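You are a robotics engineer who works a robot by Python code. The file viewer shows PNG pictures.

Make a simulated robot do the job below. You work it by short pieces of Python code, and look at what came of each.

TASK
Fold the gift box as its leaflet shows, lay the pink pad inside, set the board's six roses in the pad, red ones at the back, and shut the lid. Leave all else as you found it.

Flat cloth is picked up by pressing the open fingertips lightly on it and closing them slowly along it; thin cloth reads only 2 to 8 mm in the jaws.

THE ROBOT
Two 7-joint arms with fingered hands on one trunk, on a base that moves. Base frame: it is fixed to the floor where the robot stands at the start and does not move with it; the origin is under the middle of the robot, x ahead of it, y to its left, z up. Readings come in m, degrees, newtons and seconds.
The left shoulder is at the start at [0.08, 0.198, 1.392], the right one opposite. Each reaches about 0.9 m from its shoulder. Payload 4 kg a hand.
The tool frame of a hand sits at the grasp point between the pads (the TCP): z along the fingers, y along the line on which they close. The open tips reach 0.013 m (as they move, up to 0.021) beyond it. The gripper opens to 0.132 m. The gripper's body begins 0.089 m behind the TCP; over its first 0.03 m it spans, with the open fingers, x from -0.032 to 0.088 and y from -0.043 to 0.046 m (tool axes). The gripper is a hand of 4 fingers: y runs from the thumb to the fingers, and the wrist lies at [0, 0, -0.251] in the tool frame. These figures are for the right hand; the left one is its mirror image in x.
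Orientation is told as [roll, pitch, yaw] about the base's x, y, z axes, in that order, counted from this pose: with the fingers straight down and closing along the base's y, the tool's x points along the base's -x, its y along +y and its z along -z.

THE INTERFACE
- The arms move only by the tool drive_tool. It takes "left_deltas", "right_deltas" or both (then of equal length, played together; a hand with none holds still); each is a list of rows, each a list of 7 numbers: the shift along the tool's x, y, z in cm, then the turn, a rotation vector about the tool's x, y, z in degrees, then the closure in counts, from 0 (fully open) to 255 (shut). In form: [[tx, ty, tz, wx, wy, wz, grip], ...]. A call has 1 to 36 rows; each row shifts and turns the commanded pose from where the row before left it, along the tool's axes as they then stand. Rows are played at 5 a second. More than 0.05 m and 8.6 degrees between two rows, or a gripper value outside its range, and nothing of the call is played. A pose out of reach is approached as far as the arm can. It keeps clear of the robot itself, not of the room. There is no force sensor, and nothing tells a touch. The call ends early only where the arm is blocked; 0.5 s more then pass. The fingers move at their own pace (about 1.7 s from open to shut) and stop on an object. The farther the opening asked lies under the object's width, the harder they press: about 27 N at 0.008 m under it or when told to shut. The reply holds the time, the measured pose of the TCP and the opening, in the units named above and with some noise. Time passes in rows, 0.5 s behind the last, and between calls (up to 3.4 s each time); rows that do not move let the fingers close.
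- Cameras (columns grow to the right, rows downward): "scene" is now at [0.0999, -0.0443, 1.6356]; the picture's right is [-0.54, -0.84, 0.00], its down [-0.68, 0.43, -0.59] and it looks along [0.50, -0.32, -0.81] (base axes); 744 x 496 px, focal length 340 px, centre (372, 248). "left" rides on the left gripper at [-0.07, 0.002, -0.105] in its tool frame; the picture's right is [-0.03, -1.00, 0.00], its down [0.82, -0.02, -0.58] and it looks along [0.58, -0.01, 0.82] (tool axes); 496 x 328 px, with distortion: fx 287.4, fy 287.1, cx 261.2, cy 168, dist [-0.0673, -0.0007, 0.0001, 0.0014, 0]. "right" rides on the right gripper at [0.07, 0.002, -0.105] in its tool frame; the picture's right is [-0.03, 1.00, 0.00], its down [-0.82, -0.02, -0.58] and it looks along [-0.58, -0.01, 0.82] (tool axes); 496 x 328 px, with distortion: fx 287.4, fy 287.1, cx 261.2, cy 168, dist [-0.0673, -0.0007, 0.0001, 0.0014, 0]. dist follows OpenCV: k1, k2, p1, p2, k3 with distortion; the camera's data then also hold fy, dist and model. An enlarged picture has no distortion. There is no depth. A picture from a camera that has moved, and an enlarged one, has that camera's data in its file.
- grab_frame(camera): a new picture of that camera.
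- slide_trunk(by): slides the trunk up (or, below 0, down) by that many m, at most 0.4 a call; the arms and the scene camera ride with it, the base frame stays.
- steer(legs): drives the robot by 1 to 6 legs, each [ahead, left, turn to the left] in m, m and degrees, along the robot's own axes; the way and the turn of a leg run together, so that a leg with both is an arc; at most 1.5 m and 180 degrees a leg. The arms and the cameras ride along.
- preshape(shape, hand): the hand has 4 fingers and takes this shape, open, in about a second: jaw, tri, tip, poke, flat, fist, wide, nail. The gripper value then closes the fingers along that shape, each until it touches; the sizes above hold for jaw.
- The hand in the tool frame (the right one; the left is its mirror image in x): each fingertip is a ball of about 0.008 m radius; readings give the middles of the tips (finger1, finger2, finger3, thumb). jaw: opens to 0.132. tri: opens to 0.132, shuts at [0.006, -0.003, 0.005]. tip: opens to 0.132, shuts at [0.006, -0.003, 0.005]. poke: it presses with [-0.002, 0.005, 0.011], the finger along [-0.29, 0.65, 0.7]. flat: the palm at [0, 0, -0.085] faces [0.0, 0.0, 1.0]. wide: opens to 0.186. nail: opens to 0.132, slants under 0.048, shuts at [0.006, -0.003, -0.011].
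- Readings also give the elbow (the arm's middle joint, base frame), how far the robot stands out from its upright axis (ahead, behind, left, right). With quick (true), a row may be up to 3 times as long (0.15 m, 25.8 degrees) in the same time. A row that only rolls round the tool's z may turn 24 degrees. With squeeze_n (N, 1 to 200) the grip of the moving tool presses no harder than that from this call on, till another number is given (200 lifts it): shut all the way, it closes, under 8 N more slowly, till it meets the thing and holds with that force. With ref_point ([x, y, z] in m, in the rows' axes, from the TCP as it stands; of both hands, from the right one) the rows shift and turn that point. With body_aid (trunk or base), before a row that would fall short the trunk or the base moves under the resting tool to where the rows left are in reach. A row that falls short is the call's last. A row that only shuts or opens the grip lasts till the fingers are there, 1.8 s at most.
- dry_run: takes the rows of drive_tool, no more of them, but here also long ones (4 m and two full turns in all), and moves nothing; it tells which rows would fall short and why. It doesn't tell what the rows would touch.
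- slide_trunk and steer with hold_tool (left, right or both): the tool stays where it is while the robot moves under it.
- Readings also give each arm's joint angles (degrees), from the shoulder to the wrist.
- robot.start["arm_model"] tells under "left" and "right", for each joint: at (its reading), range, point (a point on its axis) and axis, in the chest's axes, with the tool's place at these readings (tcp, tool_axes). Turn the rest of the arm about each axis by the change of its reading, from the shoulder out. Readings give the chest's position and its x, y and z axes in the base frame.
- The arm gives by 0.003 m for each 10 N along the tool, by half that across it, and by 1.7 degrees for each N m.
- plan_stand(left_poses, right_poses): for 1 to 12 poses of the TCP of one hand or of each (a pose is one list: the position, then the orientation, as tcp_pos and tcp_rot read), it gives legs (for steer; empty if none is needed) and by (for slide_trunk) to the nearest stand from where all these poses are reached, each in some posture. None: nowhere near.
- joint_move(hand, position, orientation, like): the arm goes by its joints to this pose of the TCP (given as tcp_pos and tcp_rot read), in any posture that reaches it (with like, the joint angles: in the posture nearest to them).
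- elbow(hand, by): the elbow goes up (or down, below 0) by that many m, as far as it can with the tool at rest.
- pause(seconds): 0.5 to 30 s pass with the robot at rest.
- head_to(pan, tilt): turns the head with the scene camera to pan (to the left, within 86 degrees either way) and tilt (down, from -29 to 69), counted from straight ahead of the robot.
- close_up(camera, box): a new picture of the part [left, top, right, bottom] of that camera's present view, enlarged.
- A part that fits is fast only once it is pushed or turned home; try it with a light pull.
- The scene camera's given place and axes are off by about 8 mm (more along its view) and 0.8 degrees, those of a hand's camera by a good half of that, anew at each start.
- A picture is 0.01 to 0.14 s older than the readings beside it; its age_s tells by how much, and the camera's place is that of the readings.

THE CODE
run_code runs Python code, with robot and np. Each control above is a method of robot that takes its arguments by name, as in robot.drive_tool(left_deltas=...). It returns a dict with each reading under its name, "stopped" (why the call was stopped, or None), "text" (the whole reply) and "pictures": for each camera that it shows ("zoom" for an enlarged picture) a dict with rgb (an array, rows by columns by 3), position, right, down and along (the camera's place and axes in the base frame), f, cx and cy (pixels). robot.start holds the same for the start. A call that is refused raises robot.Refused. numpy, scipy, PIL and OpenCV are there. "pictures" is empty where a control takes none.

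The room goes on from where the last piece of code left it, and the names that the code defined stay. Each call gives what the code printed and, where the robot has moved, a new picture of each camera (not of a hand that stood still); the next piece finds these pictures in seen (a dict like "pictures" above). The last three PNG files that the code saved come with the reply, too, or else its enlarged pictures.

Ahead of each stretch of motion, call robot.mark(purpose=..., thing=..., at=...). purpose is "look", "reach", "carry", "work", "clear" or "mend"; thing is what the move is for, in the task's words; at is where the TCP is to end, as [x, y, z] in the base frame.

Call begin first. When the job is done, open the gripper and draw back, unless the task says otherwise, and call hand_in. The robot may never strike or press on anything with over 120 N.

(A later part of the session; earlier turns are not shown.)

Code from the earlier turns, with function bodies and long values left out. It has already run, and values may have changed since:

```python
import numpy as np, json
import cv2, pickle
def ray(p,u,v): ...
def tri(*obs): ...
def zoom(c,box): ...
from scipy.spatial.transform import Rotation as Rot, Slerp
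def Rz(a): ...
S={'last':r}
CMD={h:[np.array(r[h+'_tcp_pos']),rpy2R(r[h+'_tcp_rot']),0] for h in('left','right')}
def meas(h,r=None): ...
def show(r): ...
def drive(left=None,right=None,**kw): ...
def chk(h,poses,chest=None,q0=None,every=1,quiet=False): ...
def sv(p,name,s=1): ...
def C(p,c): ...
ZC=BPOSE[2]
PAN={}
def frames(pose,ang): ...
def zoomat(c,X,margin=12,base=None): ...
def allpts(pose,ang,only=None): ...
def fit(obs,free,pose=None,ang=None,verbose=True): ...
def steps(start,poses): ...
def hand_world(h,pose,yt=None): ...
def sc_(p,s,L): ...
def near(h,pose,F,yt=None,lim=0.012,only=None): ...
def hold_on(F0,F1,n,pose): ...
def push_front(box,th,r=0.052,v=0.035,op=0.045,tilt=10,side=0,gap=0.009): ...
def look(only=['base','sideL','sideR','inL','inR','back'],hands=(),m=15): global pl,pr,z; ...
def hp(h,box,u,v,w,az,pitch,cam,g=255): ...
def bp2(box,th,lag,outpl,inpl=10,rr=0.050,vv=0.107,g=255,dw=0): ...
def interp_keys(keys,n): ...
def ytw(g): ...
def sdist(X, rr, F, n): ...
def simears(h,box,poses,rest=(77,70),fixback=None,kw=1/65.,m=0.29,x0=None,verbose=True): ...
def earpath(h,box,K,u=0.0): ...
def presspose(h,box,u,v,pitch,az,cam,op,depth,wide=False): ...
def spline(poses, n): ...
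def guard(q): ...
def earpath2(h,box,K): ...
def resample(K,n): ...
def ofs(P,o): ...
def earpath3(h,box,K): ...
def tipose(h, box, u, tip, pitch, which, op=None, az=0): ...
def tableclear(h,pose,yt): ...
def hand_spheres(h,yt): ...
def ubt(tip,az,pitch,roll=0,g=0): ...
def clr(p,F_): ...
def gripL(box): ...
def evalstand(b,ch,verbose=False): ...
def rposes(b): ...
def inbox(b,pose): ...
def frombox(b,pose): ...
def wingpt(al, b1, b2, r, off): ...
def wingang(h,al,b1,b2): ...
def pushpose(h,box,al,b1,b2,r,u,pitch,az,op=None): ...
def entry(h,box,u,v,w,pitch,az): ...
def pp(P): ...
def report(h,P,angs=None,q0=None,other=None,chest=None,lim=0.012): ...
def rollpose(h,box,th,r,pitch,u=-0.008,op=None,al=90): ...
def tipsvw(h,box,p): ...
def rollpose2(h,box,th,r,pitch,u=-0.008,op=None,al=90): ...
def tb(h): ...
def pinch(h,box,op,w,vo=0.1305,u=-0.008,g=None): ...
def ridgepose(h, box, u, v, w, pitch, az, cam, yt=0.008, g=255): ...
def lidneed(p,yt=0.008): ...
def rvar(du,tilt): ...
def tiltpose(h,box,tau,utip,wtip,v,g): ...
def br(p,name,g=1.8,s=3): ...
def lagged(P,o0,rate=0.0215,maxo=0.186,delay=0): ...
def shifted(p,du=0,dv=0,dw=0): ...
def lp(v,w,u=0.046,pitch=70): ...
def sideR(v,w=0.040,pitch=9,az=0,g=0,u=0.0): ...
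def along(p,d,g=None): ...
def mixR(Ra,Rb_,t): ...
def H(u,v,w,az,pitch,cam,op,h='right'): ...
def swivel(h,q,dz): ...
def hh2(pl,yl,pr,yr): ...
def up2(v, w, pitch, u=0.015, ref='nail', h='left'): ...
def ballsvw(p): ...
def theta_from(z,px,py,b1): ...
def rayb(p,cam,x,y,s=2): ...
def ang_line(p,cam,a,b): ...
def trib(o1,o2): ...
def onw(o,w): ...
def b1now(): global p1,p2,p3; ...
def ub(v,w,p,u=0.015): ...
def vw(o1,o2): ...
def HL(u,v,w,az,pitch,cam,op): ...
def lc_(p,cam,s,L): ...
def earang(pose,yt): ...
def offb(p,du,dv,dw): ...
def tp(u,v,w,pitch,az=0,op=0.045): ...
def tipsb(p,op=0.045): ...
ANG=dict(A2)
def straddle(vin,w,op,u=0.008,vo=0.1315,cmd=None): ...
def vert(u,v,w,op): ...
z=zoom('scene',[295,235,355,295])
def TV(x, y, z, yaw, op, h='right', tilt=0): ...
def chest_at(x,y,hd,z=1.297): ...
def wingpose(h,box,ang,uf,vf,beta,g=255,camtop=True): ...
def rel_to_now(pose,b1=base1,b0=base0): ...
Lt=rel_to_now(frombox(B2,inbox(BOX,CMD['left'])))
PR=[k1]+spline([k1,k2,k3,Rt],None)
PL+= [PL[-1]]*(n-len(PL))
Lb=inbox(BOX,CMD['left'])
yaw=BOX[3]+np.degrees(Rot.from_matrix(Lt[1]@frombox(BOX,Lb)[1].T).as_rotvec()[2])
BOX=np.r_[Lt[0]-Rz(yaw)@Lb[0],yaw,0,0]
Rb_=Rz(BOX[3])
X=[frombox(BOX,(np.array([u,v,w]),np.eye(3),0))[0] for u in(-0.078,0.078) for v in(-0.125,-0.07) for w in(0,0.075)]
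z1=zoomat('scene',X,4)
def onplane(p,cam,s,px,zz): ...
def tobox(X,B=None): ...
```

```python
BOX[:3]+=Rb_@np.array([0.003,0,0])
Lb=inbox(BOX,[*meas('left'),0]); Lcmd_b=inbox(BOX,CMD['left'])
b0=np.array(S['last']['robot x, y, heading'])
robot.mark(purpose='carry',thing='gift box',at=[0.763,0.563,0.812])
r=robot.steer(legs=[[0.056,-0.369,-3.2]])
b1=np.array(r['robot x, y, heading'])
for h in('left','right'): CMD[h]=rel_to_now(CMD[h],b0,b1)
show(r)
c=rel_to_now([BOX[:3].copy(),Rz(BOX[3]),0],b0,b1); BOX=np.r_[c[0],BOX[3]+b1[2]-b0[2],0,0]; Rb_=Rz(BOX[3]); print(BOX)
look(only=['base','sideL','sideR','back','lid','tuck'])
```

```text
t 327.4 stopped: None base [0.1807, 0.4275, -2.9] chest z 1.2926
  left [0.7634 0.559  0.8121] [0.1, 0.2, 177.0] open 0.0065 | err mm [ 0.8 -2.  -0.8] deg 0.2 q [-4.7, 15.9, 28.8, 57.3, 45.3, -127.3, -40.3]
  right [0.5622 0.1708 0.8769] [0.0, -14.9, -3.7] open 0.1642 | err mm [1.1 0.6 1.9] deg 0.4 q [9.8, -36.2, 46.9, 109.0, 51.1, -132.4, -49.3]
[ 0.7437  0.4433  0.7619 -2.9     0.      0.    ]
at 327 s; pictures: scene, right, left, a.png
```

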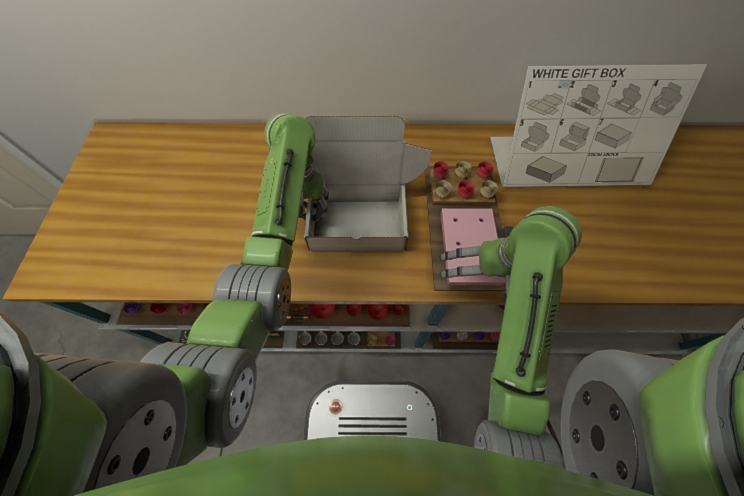

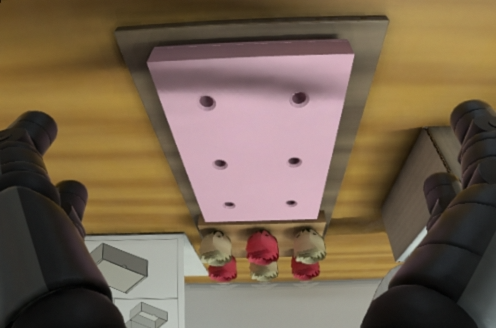

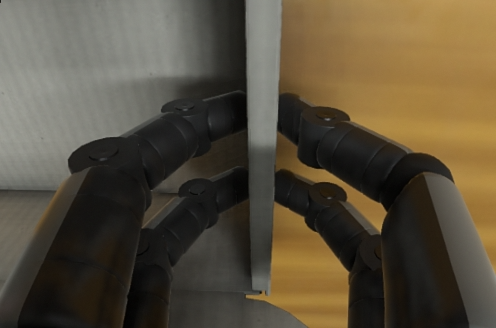

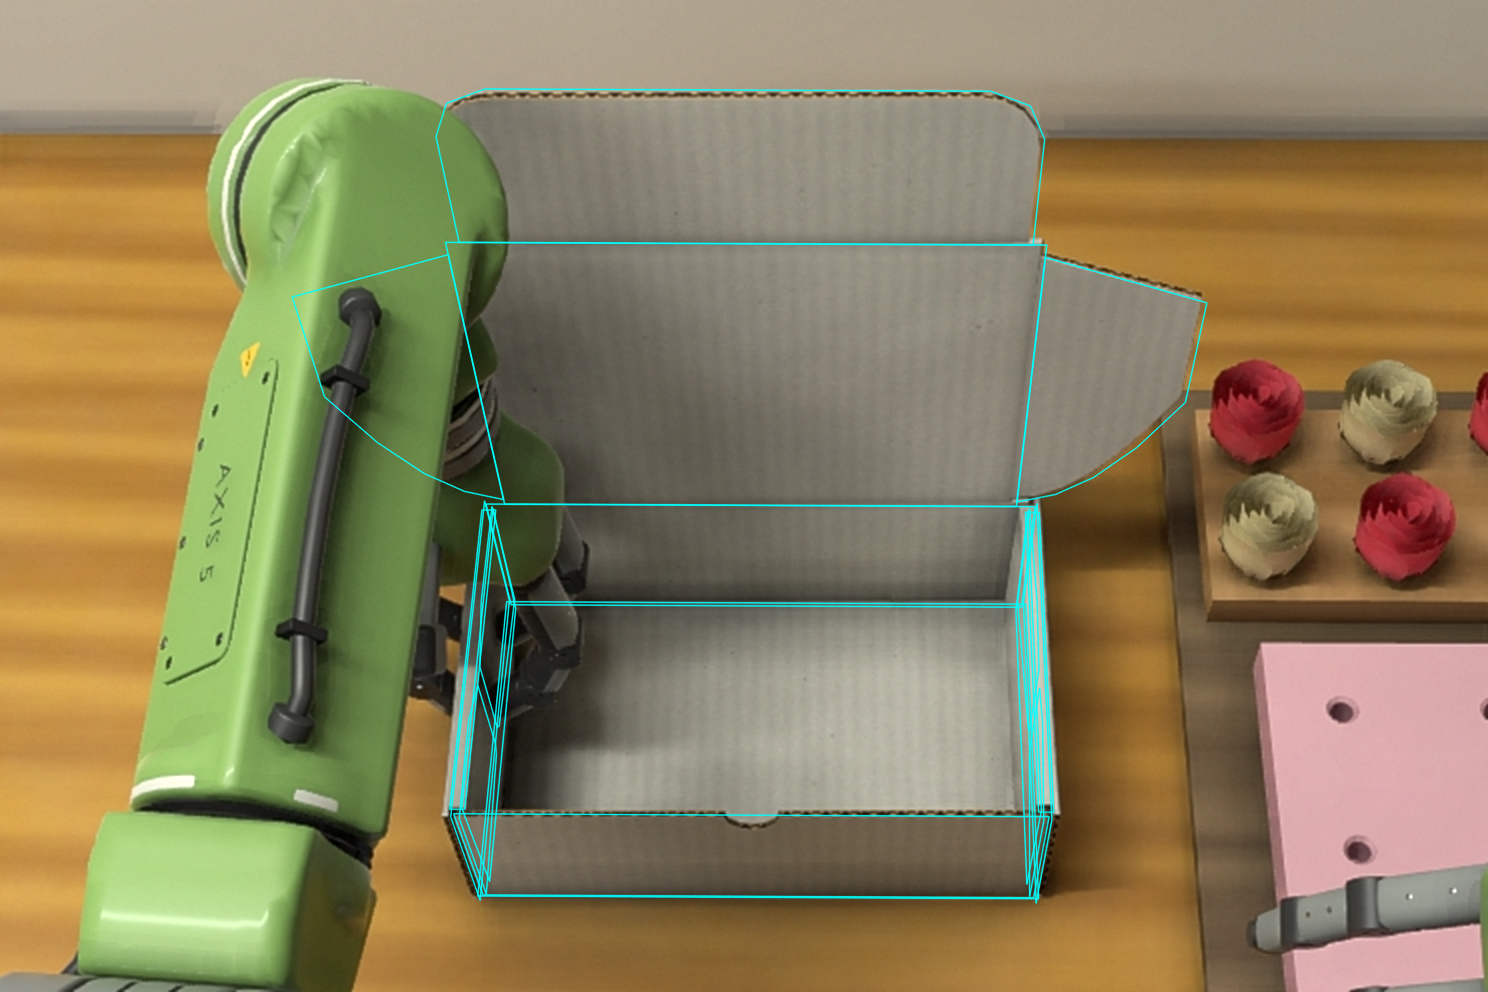

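```python
zl=zoom('scene',[490,55,710,200]); sv(zl,'a.png',2)
zp=zoom('right',[105,10,405,240]); sv(zp,'b.png',3)
zs=zoom('scene',[385,150,595,295]); sv(zs,'c.png',2)
print(zp['rgb'].shape,zs['rgb'].shape)
```

```text
(324, 496, 3) (496, 744, 3)
at 327 s; pictures: a.png, b.png, c.png
```

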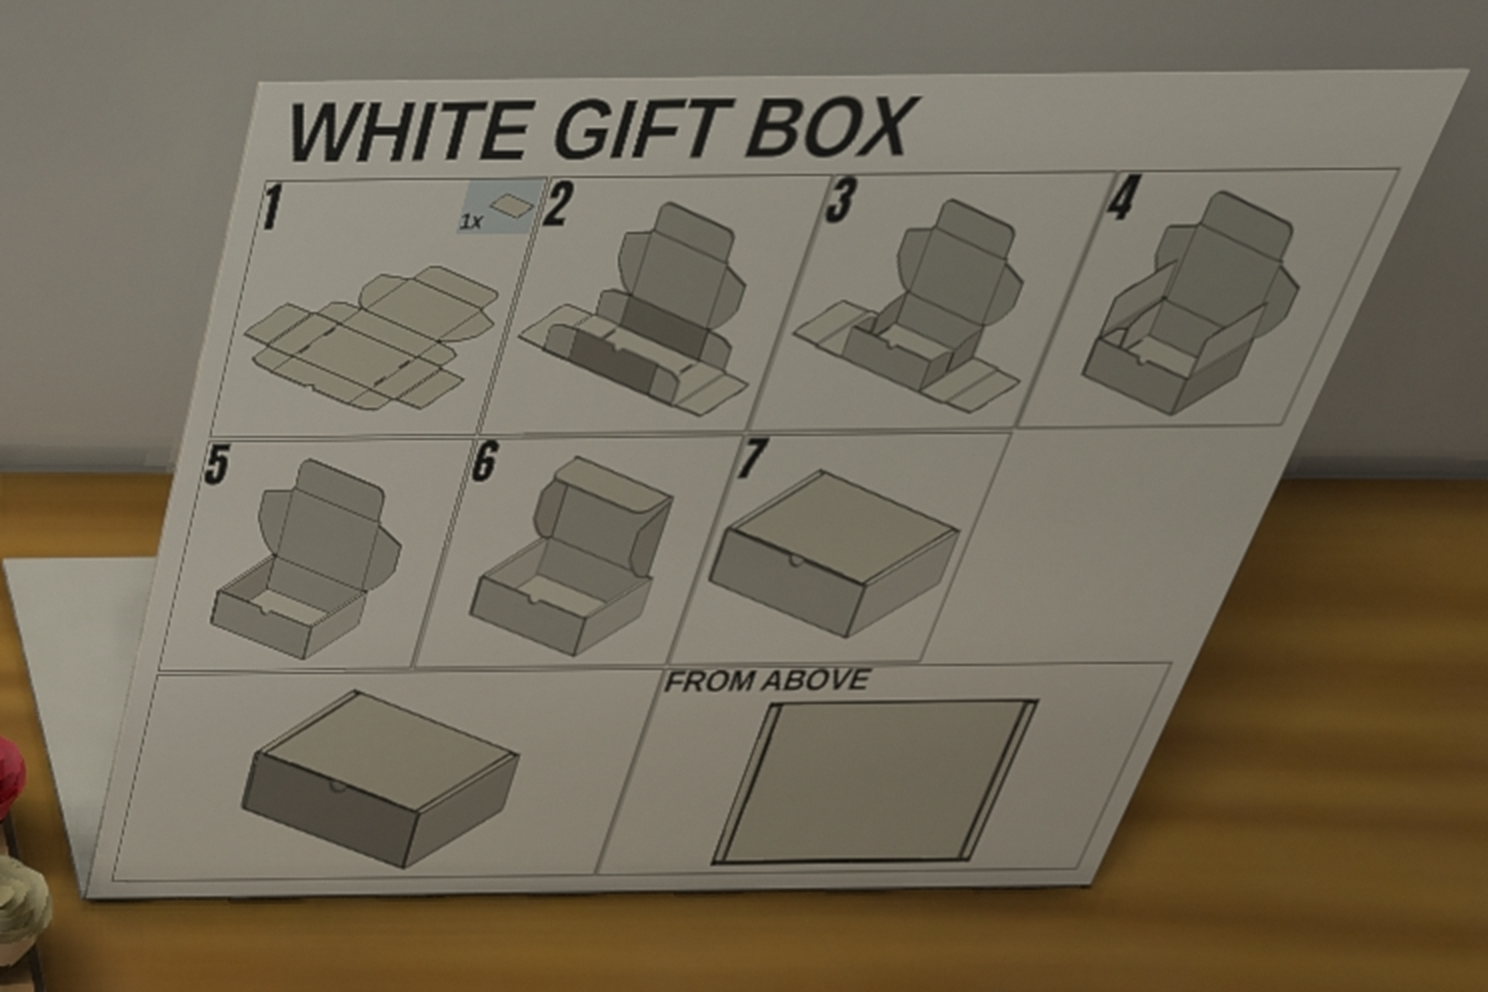

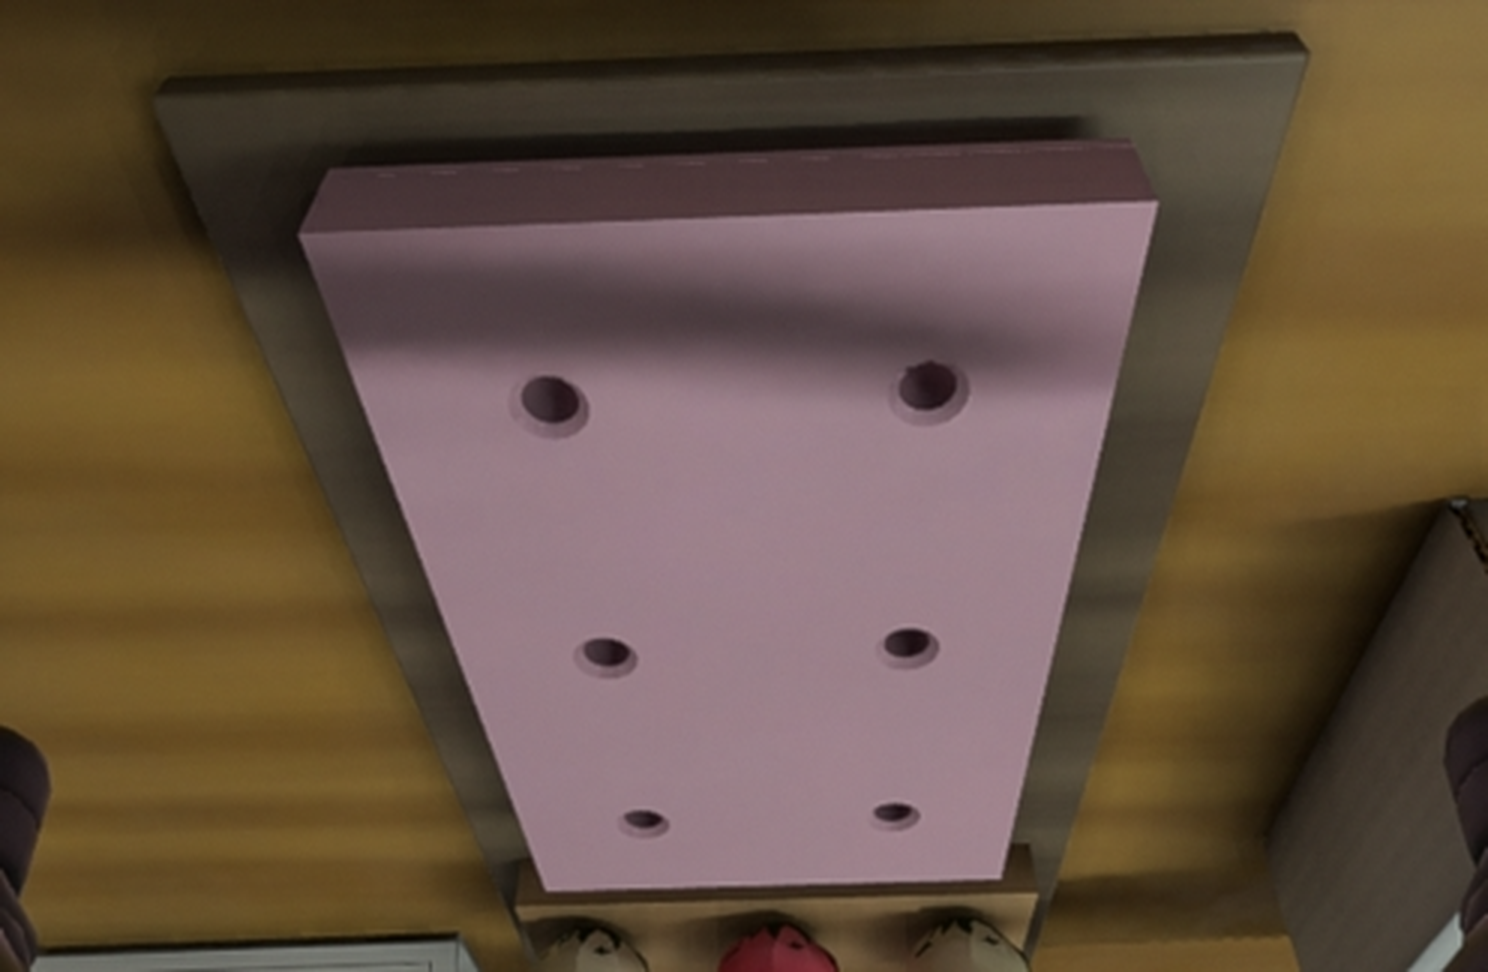

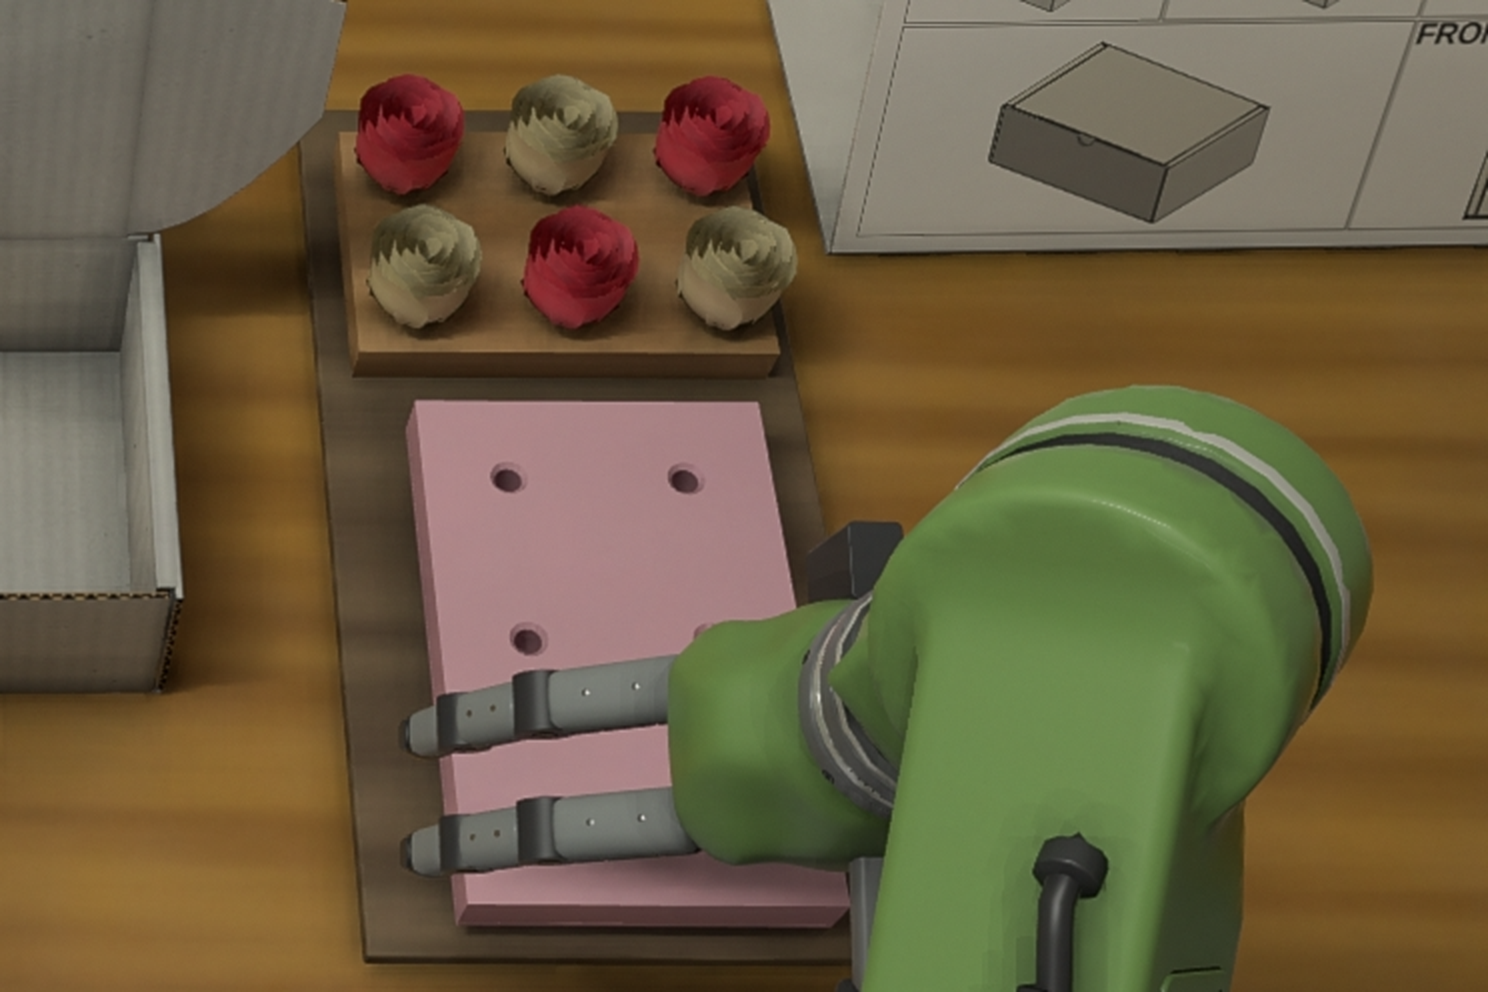

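```python
a=C(zp,'right'); b=C(zs,'scene')
pairs={'NL top':((1158,201),(466,906)),'NL bot':((1130,141),(459,925)),'FL top':((1002,879),(415,402)),'FR top':((546,891),(758,403)),
'hFL':((896,815),(509,478)),'hFR':((645,822),(686,478)),'hML':((908,648),(528,638)),'blockNL':((1038,893),(358,352)),'blockNR':((516,906),(779,353)),'board NL':((1309,53),(363,958))}
for n,(pa,pb) in pairs.items():
    X,e=tri((a,pa[0]/3,pa[1]/3),(b,pb[0]/2,pb[1]/2)); print(n,np.round(X,4),np.round(np.array(e)*1000,1))
for zz in (0.795,):
  for n,px in {'NL':(1158,201),'NR':(299,235),'FL':(1002,879),'FR':(546,891),'hNL':(930,393),'hNR':(550,406),'hML':(908,648),'hMR':(606,657),'hFL':(896,815),'hFR':(645,822)}.items():
    print(n,np.round(onplane(zp,'right',3,px,zz),4))
```

```text
NL top [0.5635 0.2331 0.7918] [1.3 1.3]
NL bot [0.5629 0.2321 0.7743] [1.1 1.1]
FL top [0.7656 0.2224 0.7955] [1.2 1.2]
FR top [0.7582 0.0926 0.7963] [1. 1.]
hFL [0.7305 0.1922 0.7947] [0.7 0.7]
hFR [0.7273 0.126  0.7947] [0.7 0.7]
hML [0.6638 0.1954 0.7936] [1. 1.]
blockNL [0.7985 0.2376 0.7826] [1.5 1.5]
blockNR [0.7889 0.074  0.7838] [0.9 0.9]
board NL [0.5582 0.2639 0.7587] [1.4 1.4]
NL [0.5631 0.2318 0.795 ]
NR [0.5566 0.1013 0.795 ]
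FL [0.7678 0.2217 0.795 ]
FR [0.7611 0.0907 0.795 ]
hNL [0.5953 0.1982 0.795 ]
hNR [0.5919 0.132  0.795 ]
hML [0.6632 0.1946 0.795 ]
hMR [0.6598 0.1284 0.795 ]
hFL [0.7307 0.1916 0.795 ]
hFR [0.7274 0.1254 0.795 ]
at 327 s; pictures: none, as the robot has not moved
```

```python
def vdrop(p,cam,s,top,bot,zt):
    X=onplane(p,cam,s,top,zt); o,d=ray(C(p,cam),bot[0]/s,bot[1]/s); t=(X[:2]-o[:2])@d[:2]/(d[:2]@d[:2]); Y=o+d*t; return np.round(X,4),np.round(Y,4)
for zt in(0.792,0.795):
    print('pad L',vdrop(zp,'right',3,(1158,201),(1130,141),zt)); print('pad R',vdrop(zp,'right',3,(299,235),(329,170),zt))
    print('pad scene',vdrop(zs,'scene',2,(466,906),(459,925),zt))
for zt in(0.766,0.77):
    print('board L',vdrop(zp,'right',3,(1309,53),(1296,33),zt)); print('board R',vdrop(zp,'right',3,(155,96),(166,78),zt))
print(vdrop(zs,'scene',2,(358,352),(353,375),0.785))
for n,px in {'NL':(466,906),'FL':(415,402),'FR':(758,403),'hFL':(509,478),'hFR':(686,478),'hML':(528,638)}.items():
    print(n,np.round(onplane(zs,'scene',2,px,0.794),4))
print(S['last']['right_fingertips'])
```

```text
pad L (array([0.5648, 0.2328, 0.792 ]), array([0.565 , 0.2325, 0.7725]))
pad R (array([0.5582, 0.0999, 0.792 ]), array([0.5582, 0.0999, 0.7717]))
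pad scene (array([0.562 , 0.2337, 0.792 ]), array([0.5614, 0.2328, 0.7753]))
pad L (array([0.5631, 0.2318, 0.795 ]), array([0.5633, 0.2316, 0.7759]))
pad R (array([0.5566, 0.1013, 0.795 ]), array([0.5566, 0.1013, 0.7751]))
pad scene (array([0.5609, 0.2345, 0.795 ]), array([0.5603, 0.2336, 0.7784]))
board L (array([0.5564, 0.2609, 0.766 ]), array([0.5563, 0.2609, 0.7586]))
board R (array([0.5462, 0.074 , 0.766 ]), array([0.546 , 0.0739, 0.7598]))
board L (array([0.5546, 0.2592, 0.77  ]), array([0.5545, 0.2593, 0.7628]))
board R (array([0.5446, 0.0762, 0.77  ]), array([0.5444, 0.076 , 0.7639]))
(array([0.7958, 0.2395, 0.785 ]), array([0.7956, 0.239 , 0.7695]))
NL [0.5613 0.2342 0.794 ]
FL [0.7658 0.2231 0.794 ]
FR [0.7595 0.0927 0.794 ]
hFL [0.7305 0.1926 0.794 ]
hFR [0.7275 0.1265 0.794 ]
hML [0.6629 0.1964 0.794 ]
[[0.0183, 0.0906, -0.0054], [-0.0177, 0.0904, -0.0051], [-0.0184, -0.0907, -0.0065], [0.0181, -0.0916, -0.0059]]
at 327 s; pictures: none, as the robot has not moved
```

```python
z1=zoom('right',[280,10,400,90]); br(z1,'a.png',1.8,2.5)
z2=zoom('right',[120,15,240,95]); br(z2,'b.png',1.8,2.5)
z3=zoom('scene',[425,215,545,295]); br(z3,'c.png',1.4,2)
```

```text
at 327 s; pictures: a.png, b.png, c.png
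```

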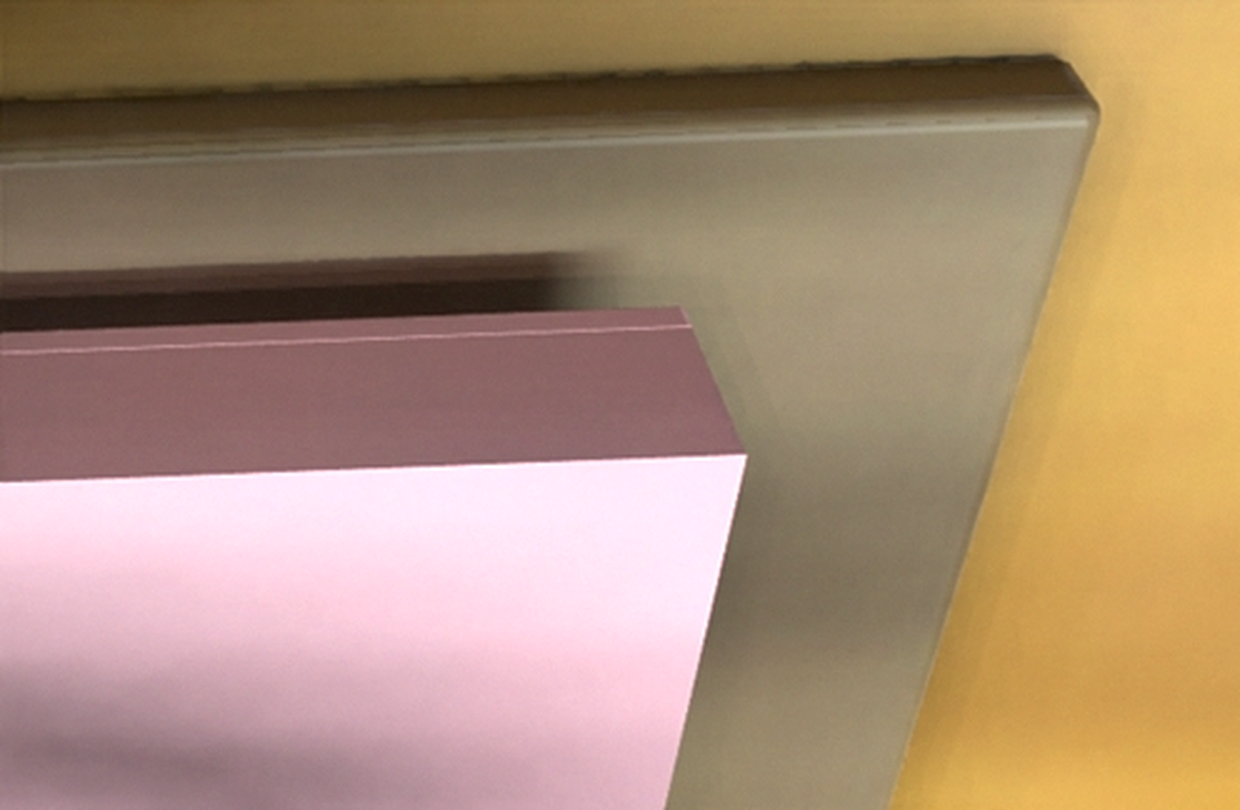

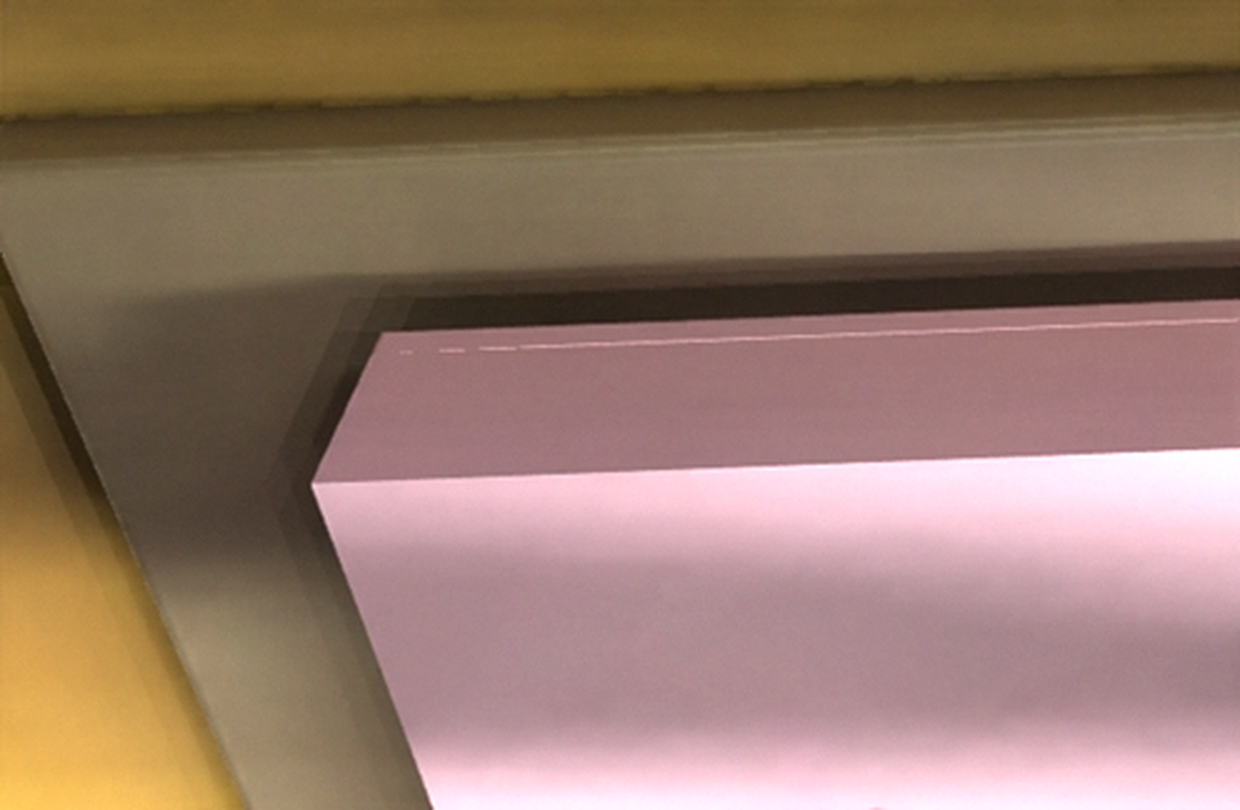

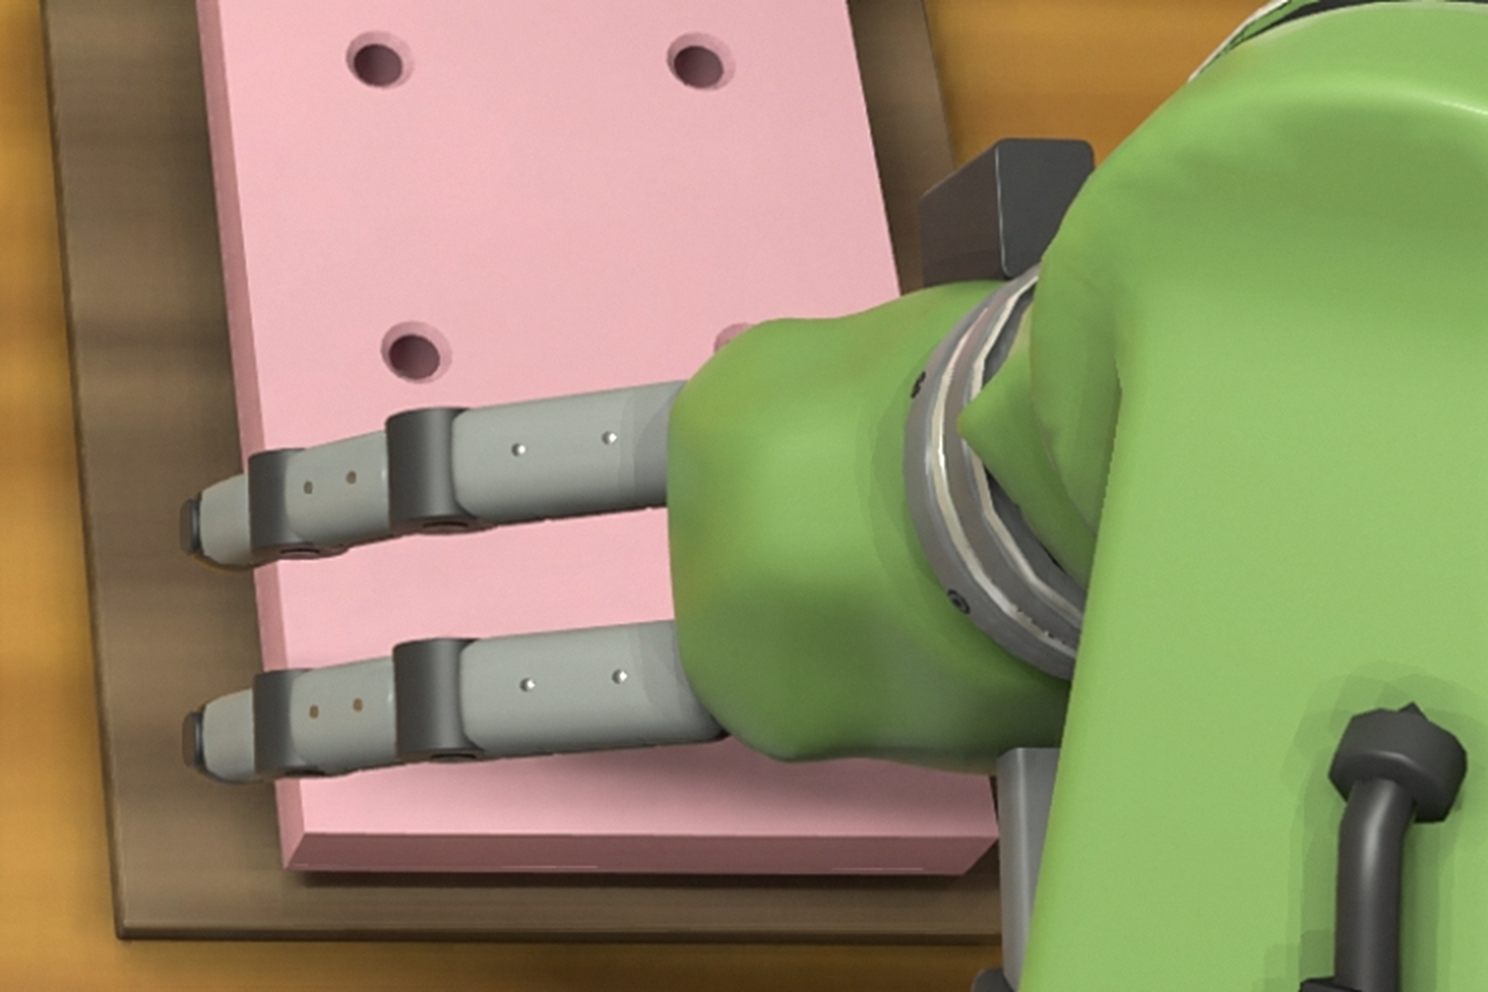

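```python
z=zoomat('scene',allpts(BOX,ANG,only=['base','sideL','sideR','back','front']),6); br(z,'a.png',1.4,2)
zt_=zoomat('scene',allpts(BOX,ANG,only=['lid','tuck','wingR']),6); br(zt_,'b.png',1.4,2)
```

```text
at 327 s; pictures: a.png, b.png
```

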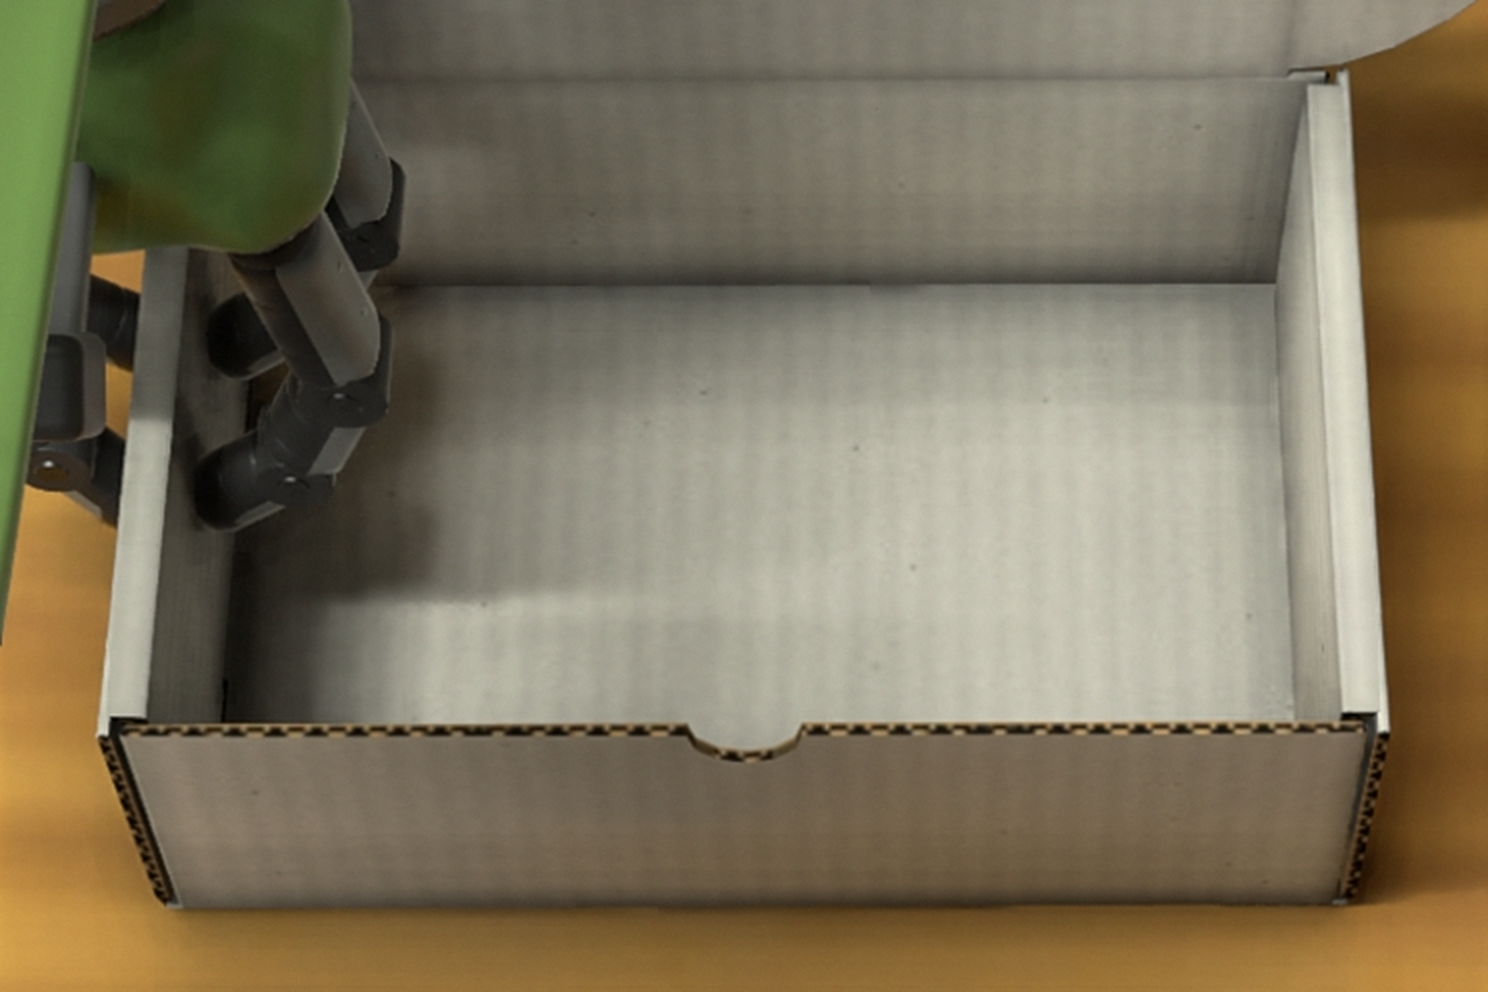

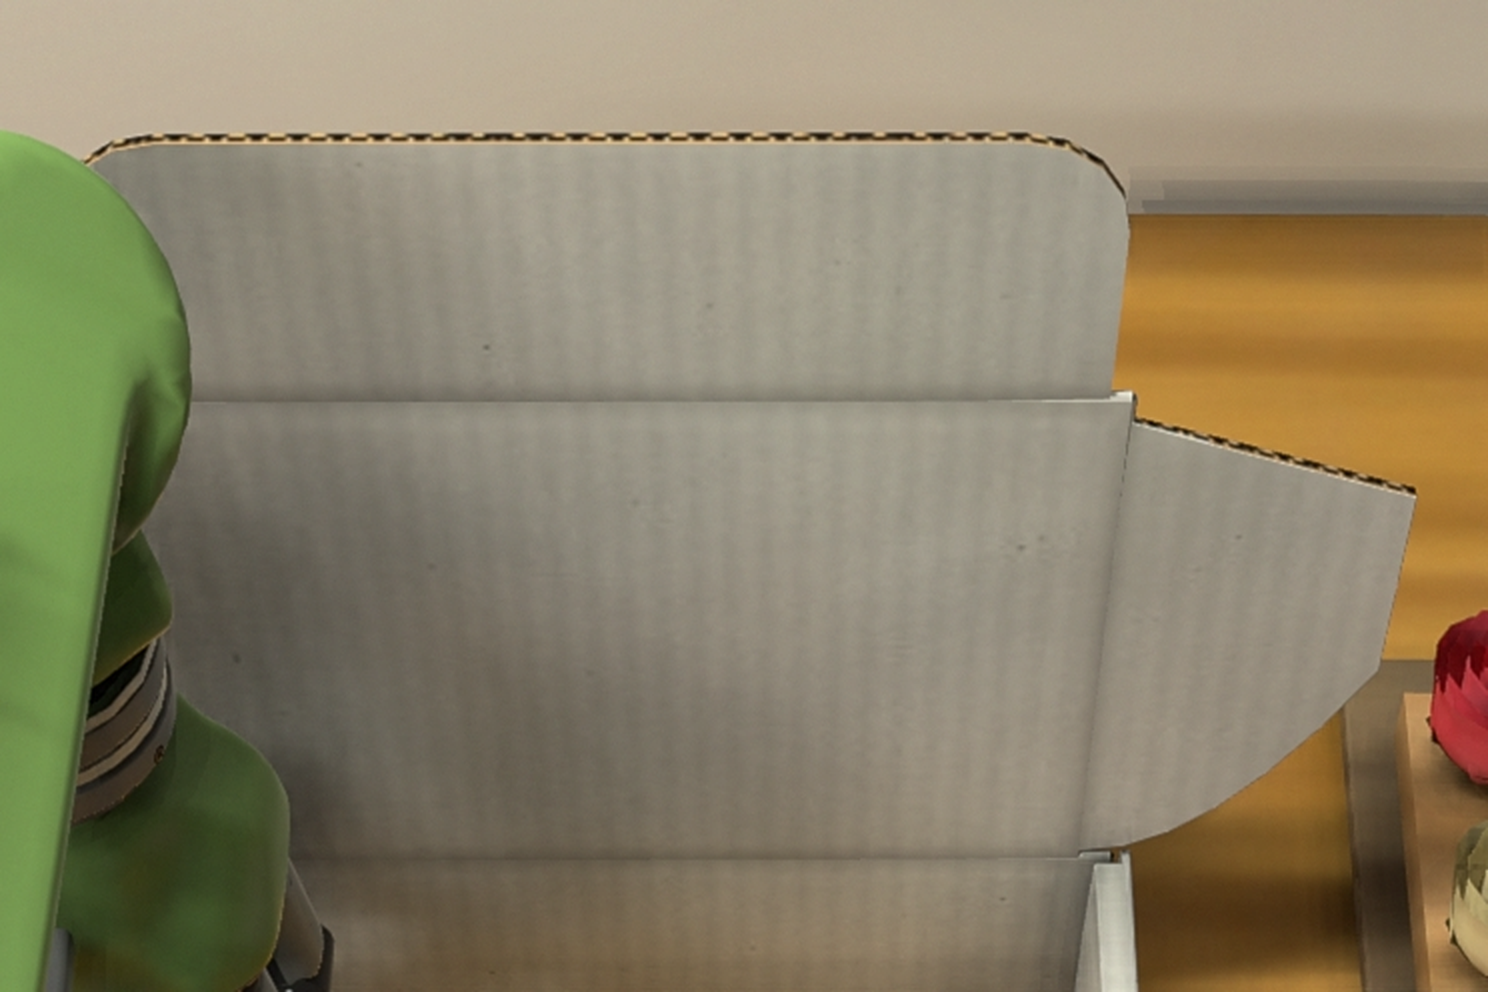

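```python
for n,px,w in[('floor back L',(420,286),0),('floor back R',(1275,284),0),('front top in L',(150,724),0.073),('front top in R',(1330,720),0.073),('bot L',(167,907),-0.002),('bot R',(1348,904),-0.002),('hinge L',(420,79),0.074),('hinge R',(1280,79),0.074),('Rfoot',(1294,715),0),('Lfoot',(222,715),0),('Rtop',(1341,713),0.0735),('Ltop',(147,717),0.0735)]:
    print(n,np.round(tobox(onplane(z,'scene',2,px,ZC+w)),4))
P_,A_=fit(sc_(z,2,[((420,286),'base',(0.0745,0.1),(0.0745,-0.1)),((1275,284),'base',(0.0745,0.1),(0.0745,-0.1)),((167,907),'base',(-0.0775,0.121)),((1348,904),'base',(-0.0775,-0.121)),((122,729),'front',(-0.149,0.1175)),((1363,725),'front',(-0.149,-0.1175)),((1326,73),'back',(0.15,-0.1175))])+sc_(zt_,2,[((1133,396),'lid',(0.298,-0.11)),((300,137),'tuck',(0.366,0.08),(0.366,-0.08)),((1000,136),'tuck',(0.366,0.08),(0.366,-0.08)),((1415,491),'wingR',(0.2695,-0.173))]),['x','y','yaw','front','back','lid','tuck','wingR'],BOX,ANG)
```

```text
floor back L [0.0763 0.0784 0.    ]
floor back R [ 0.0779 -0.1103  0.    ]
front top in L [-0.0746  0.1123  0.073 ]
front top in R [-0.0725 -0.1108  0.073 ]
bot L [-0.076   0.1211 -0.002 ]
bot R [-0.0739 -0.1207 -0.002 ]
hinge L [0.0761 0.0703 0.074 ]
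hinge R [ 0.0771 -0.106   0.074 ]
Rfoot [-0.0309 -0.1109  0.    ]
Lfoot [-0.0321  0.1131  0.    ]
Rtop [-0.0712 -0.1129  0.0735]
Ltop [-0.0734  0.1129  0.0735]
{'x': np.float64(746.3), 'y': np.float64(444.2), 'yaw': np.float64(-2.4), 'front': np.float64(89.5), 'back': np.float64(90.1), 'lid': np.float64(-1.5), 'tuck': np.float64(1.9), 'wingR': np.float64(-1.2)} res mm [-0.6 -0.4 -0.2 -0.4  0.2 -0.6 -0.1 -0.   0.1 -0.   0.1  0.   0.1  0.  -0.1  0.1  0.  -0. ]
at 327 s; pictures: none, as the robot has not moved
```

```python
BOX,ANG=np.array(P_),A_; Rb_=Rz(BOX[3])
PADC=np.array([0.6613,0.162,0.795]); PADY=-2.9; PL2,PW2,PT=0.1025,0.0653,0.020
Rp0=Rz(PADY)
g0=TV(0,0,0,PADY,255,'right',14); mid=PADC+Rp0@np.array([-0.076,0,-0.010]); g0[0]=mid-0.004*g0[1][:,2]
REL=(Rp0.T@(g0[0]-PADC),Rp0.T@g0[1])
def handfrompad(c,R,g=255): return [c+R@REL[0],R@REL[1],g]
def padfromhand(p): R=p[1]@REL[1].T; return p[0]-R@REL[0],R
def padpose(th,vl,wl,ug,yaw=-2.0):
    # pad in the box: far end down by th, its lower far edge at (vl,wl), grip at u=ug
    R=Rb_@Rz(90+yaw)@Rot.from_euler('y',th,degrees=True).as_matrix()
    c=-R@np.array([PL2,0,-PT]); gpt=Rb_.T@(c+R@np.array([-0.076,0,-0.01]))
    return BOX[:3]+Rb_@np.array([ug-gpt[0],vl,wl])+c,R
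def padpts(c,R,feet=0.0):
    L=[[x,y,zz] for x in np.linspace(-PL2,PL2,22) for y in np.linspace(-PW2,PW2,8) for zz in(0,-PT-feet)]
    return c+np.array(L)@R.T
def ptdist(X,F,only=None):
    out={}
    for n,(_,_,_,P) in PAN.items():
        if only and n not in only: continue
        L=(X-F[n][1])@F[n][0]; P=np.array(P); d2=np.full(len(L),9.)
        for a_,b_ in zip(P,np.roll(P,-1,0)):
            e=b_-a_; t_=np.clip((L[:,:2]-a_)@e/(e@e),0,1); d2=np.minimum(d2,np.linalg.norm(L[:,:2]-a_-t_[:,None]*e,axis=1))
        ins=np.array([cv2.pointPolygonTest(P.astype(np.float32)*1000,(float(l[0]*1000),float(l[1]*1000)),False)>=0 for l in L]); d2[ins]=0
        out[n]=np.hypot(d2,np.maximum(0,abs(L[:,2]+0.001)-0.001)).min()
    return out
F=frames(BOX,ANG); Lp=[*meas('left'),255]; LX,Lr,_=hand_world('left',Lp,0.010)
def padreport(P,q0=None,feet=0):
    o=chk('right',P,quiet=True,q0=q0)
    for i,p in enumerate(P):
        c,R=padfromhand(p); X=padpts(c,R,feet); dl=(np.linalg.norm(X[:,None]-LX[None],axis=2)-Lr[None]).min()
        print(i,np.round(p[0],3),np.round(o[i][0]).astype(int),'e%.1f g%.2f'%(o[i][1]*1000,guard(o[i][0])),'hand',{k:v[0] for k,v in near('right',p,F,0.073,0.008).items()},'pad',{k:int(v*1000) for k,v in ptdist(X,F,['base','front','back','lid','wingR','topR','inL','tuck']).items() if v<0.015},'padL %.3f hh %.3f'%(dl,hh2(Lp,0.01,p,0.073)[0]))
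    return o
fin=handfrompad(*padpose(25.5,0.1005,0.001,-0.007)); above=handfrompad(*padpose(8,0.035,0.088,-0.010))
print(inbox(BOX,fin)[0],inbox(BOX,above)[0])
up=[g0[0]+np.array([0,0,0.045]),g0[1],255]
k2=[np.array([0.60,0.215,0.885]),mixR(g0[1],above[1],0.35),255]
k3=[np.array([0.675,0.285,0.892]),mixR(g0[1],above[1],0.8),255]
CAR=spline([g0,up,k2,k3,above],None); steps(g0,CAR)
o=padreport(CAR,feet=0.008)
m1=handfrompad(*padpose(20,0.062,0.03,-0.009)); m2=handfrompad(*padpose(25,0.088,0.005,-0.008))
DN=spline([above,m1,m2,fin],8); padreport(DN,o[-1][0]);
```

```text
[-0.007  -0.0554  0.0908] [-0.01   -0.1407  0.1267]
max step cm 3.8 deg 6.5
0 [0.584 0.166 0.827] [  10  -29   39  102   45 -122  -57] e0.0 g0.08 hand {} pad {} padL 0.289 hh 0.297
1 [0.585 0.168 0.846] [  10  -29   43  102   49 -128  -58] e0.0 g0.09 hand {} pad {} padL 0.272 hh 0.295
2 [0.587 0.176 0.861] [   9  -29   45  102   53 -133  -60] e0.0 g0.08 hand {} pad {} padL 0.245 hh 0.290
3 [0.59  0.188 0.872] [   8  -29   48  101   57 -137  -61] e0.0 g0.07 hand {} pad {} padL 0.216 hh 0.281
4 [0.595 0.201 0.88 ] [   6  -28   50   99   60 -141  -63] e0.0 g0.05 hand {} pad {'topR': 14} padL 0.186 hh 0.273
5 [0.6   0.214 0.885] [   4  -27   51   97   62 -143  -65] e0.0 g0.03 hand {} pad {} padL 0.159 hh 0.266
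6 [0.606 0.225 0.887] [   2  -26   52   95   64 -146  -68] e0.0 g0.02 hand {} pad {} padL 0.136 hh 0.260
7 [0.615 0.237 0.889] [   0  -23   52   92   66 -148  -71] e0.0 g0.00 hand {} pad {} padL 0.115 hh 0.252
8 [0.627 0.25  0.89 ] [  -2  -20   52   89   68 -149  -74] e0.0 g-0.01 hand {} pad {} padL 0.097 hh 0.243
9 [0.641 0.262 0.891] [  -3  -16   51   85   69 -151  -77] e0.0 g-0.02 hand {} pad {} padL 0.083 hh 0.234
10 [0.655 0.273 0.892] [  -5  -11   50   82   70 -152  -81] e0.0 g-0.02 hand {} pad {} padL 0.072 hh 0.219
11 [0.671 0.283 0.892] [  -6   -6   48   78   71 -153  -86] e0.0 g-0.01 hand {} pad {} padL 0.061 hh 0.204
12 [0.688 0.291 0.892] [  -7   -1   44   75   71 -153  -91] e0.0 g-0.00 hand {} pad {'front': 14} padL 0.051 hh 0.191
13 [0.708 0.298 0.89 ] [  -8    6   40   71   71 -152  -98] e0.0 g0.01 hand {} pad {'front': 12} padL 0.040 hh 0.178
14 [0.73  0.304 0.889] [  -8   14   34   67   69 -150 -105] e0.0 g0.03 hand {'wingR': 3} pad {'front': 10, 'lid': 13} padL 0.031 hh 0.167
0 [0.731 0.31  0.883] [ -10   15   33   67   65 -149 -105] e0.0 g0.05 hand {'lid': 6, 'wingR': 3} pad {'front': 7, 'back': 13, 'lid': 13} padL 0.024 hh 0.155
1 [0.731 0.318 0.878] [ -13   16   31   66   62 -149 -105] e0.0 g0.06 hand {'lid': 2, 'wingR': 2} pad {'front': 5, 'back': 13, 'lid': 13} padL 0.021 hh 0.135
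2 [0.732 0.327 0.874] [ -15   17   29   65   58 -148 -104] e0.0 g0.08 hand {'lid': 2, 'wingR': 4} pad {'front': 4, 'back': 12, 'lid': 13} padL 0.023 hh 0.114
3 [0.733 0.337 0.869] [ -17   19   28   64   55 -147 -103] e0.0 g0.10 hand {'lid': 1, 'wingR': 3} pad {'front': 3, 'back': 12, 'lid': 14} padL 0.021 hh 0.092
4 [0.733 0.348 0.864] [ -20   21   26   63   51 -146 -103] e0.0 g0.12 hand {'lid': 1, 'wingR': 2} pad {'front': 3, 'back': 12} padL 0.021 hh 0.070
5 [0.734 0.361 0.859] [ -22   23   24   61   48 -144 -102] e0.0 g0.15 hand {'lid': 0, 'wingR': 4} pad {'base': 14, 'front': 2, 'back': 12} padL 0.017 hh 0.047
6 [0.735 0.375 0.855] [ -24   26   22   58   45 -142 -102] e0.0 g0.18 hand {'front': 5, 'back': 7, 'lid': 0} pad {'base': 5, 'front': 2, 'back': 11, 'inL': 14} padL 0.016 hh 0.024
7 [0.737 0.389 0.853] [ -26   28   20   56   44 -141 -101] e0.0 g0.20 hand {'front': 2, 'back': 4, 'lid': -1} pad {'base': 1, 'front': 3, 'back': 10, 'lid': 14, 'inL': 1} padL 0.015 hh 0.007
at 327 s; pictures: none, as the robot has not moved
```

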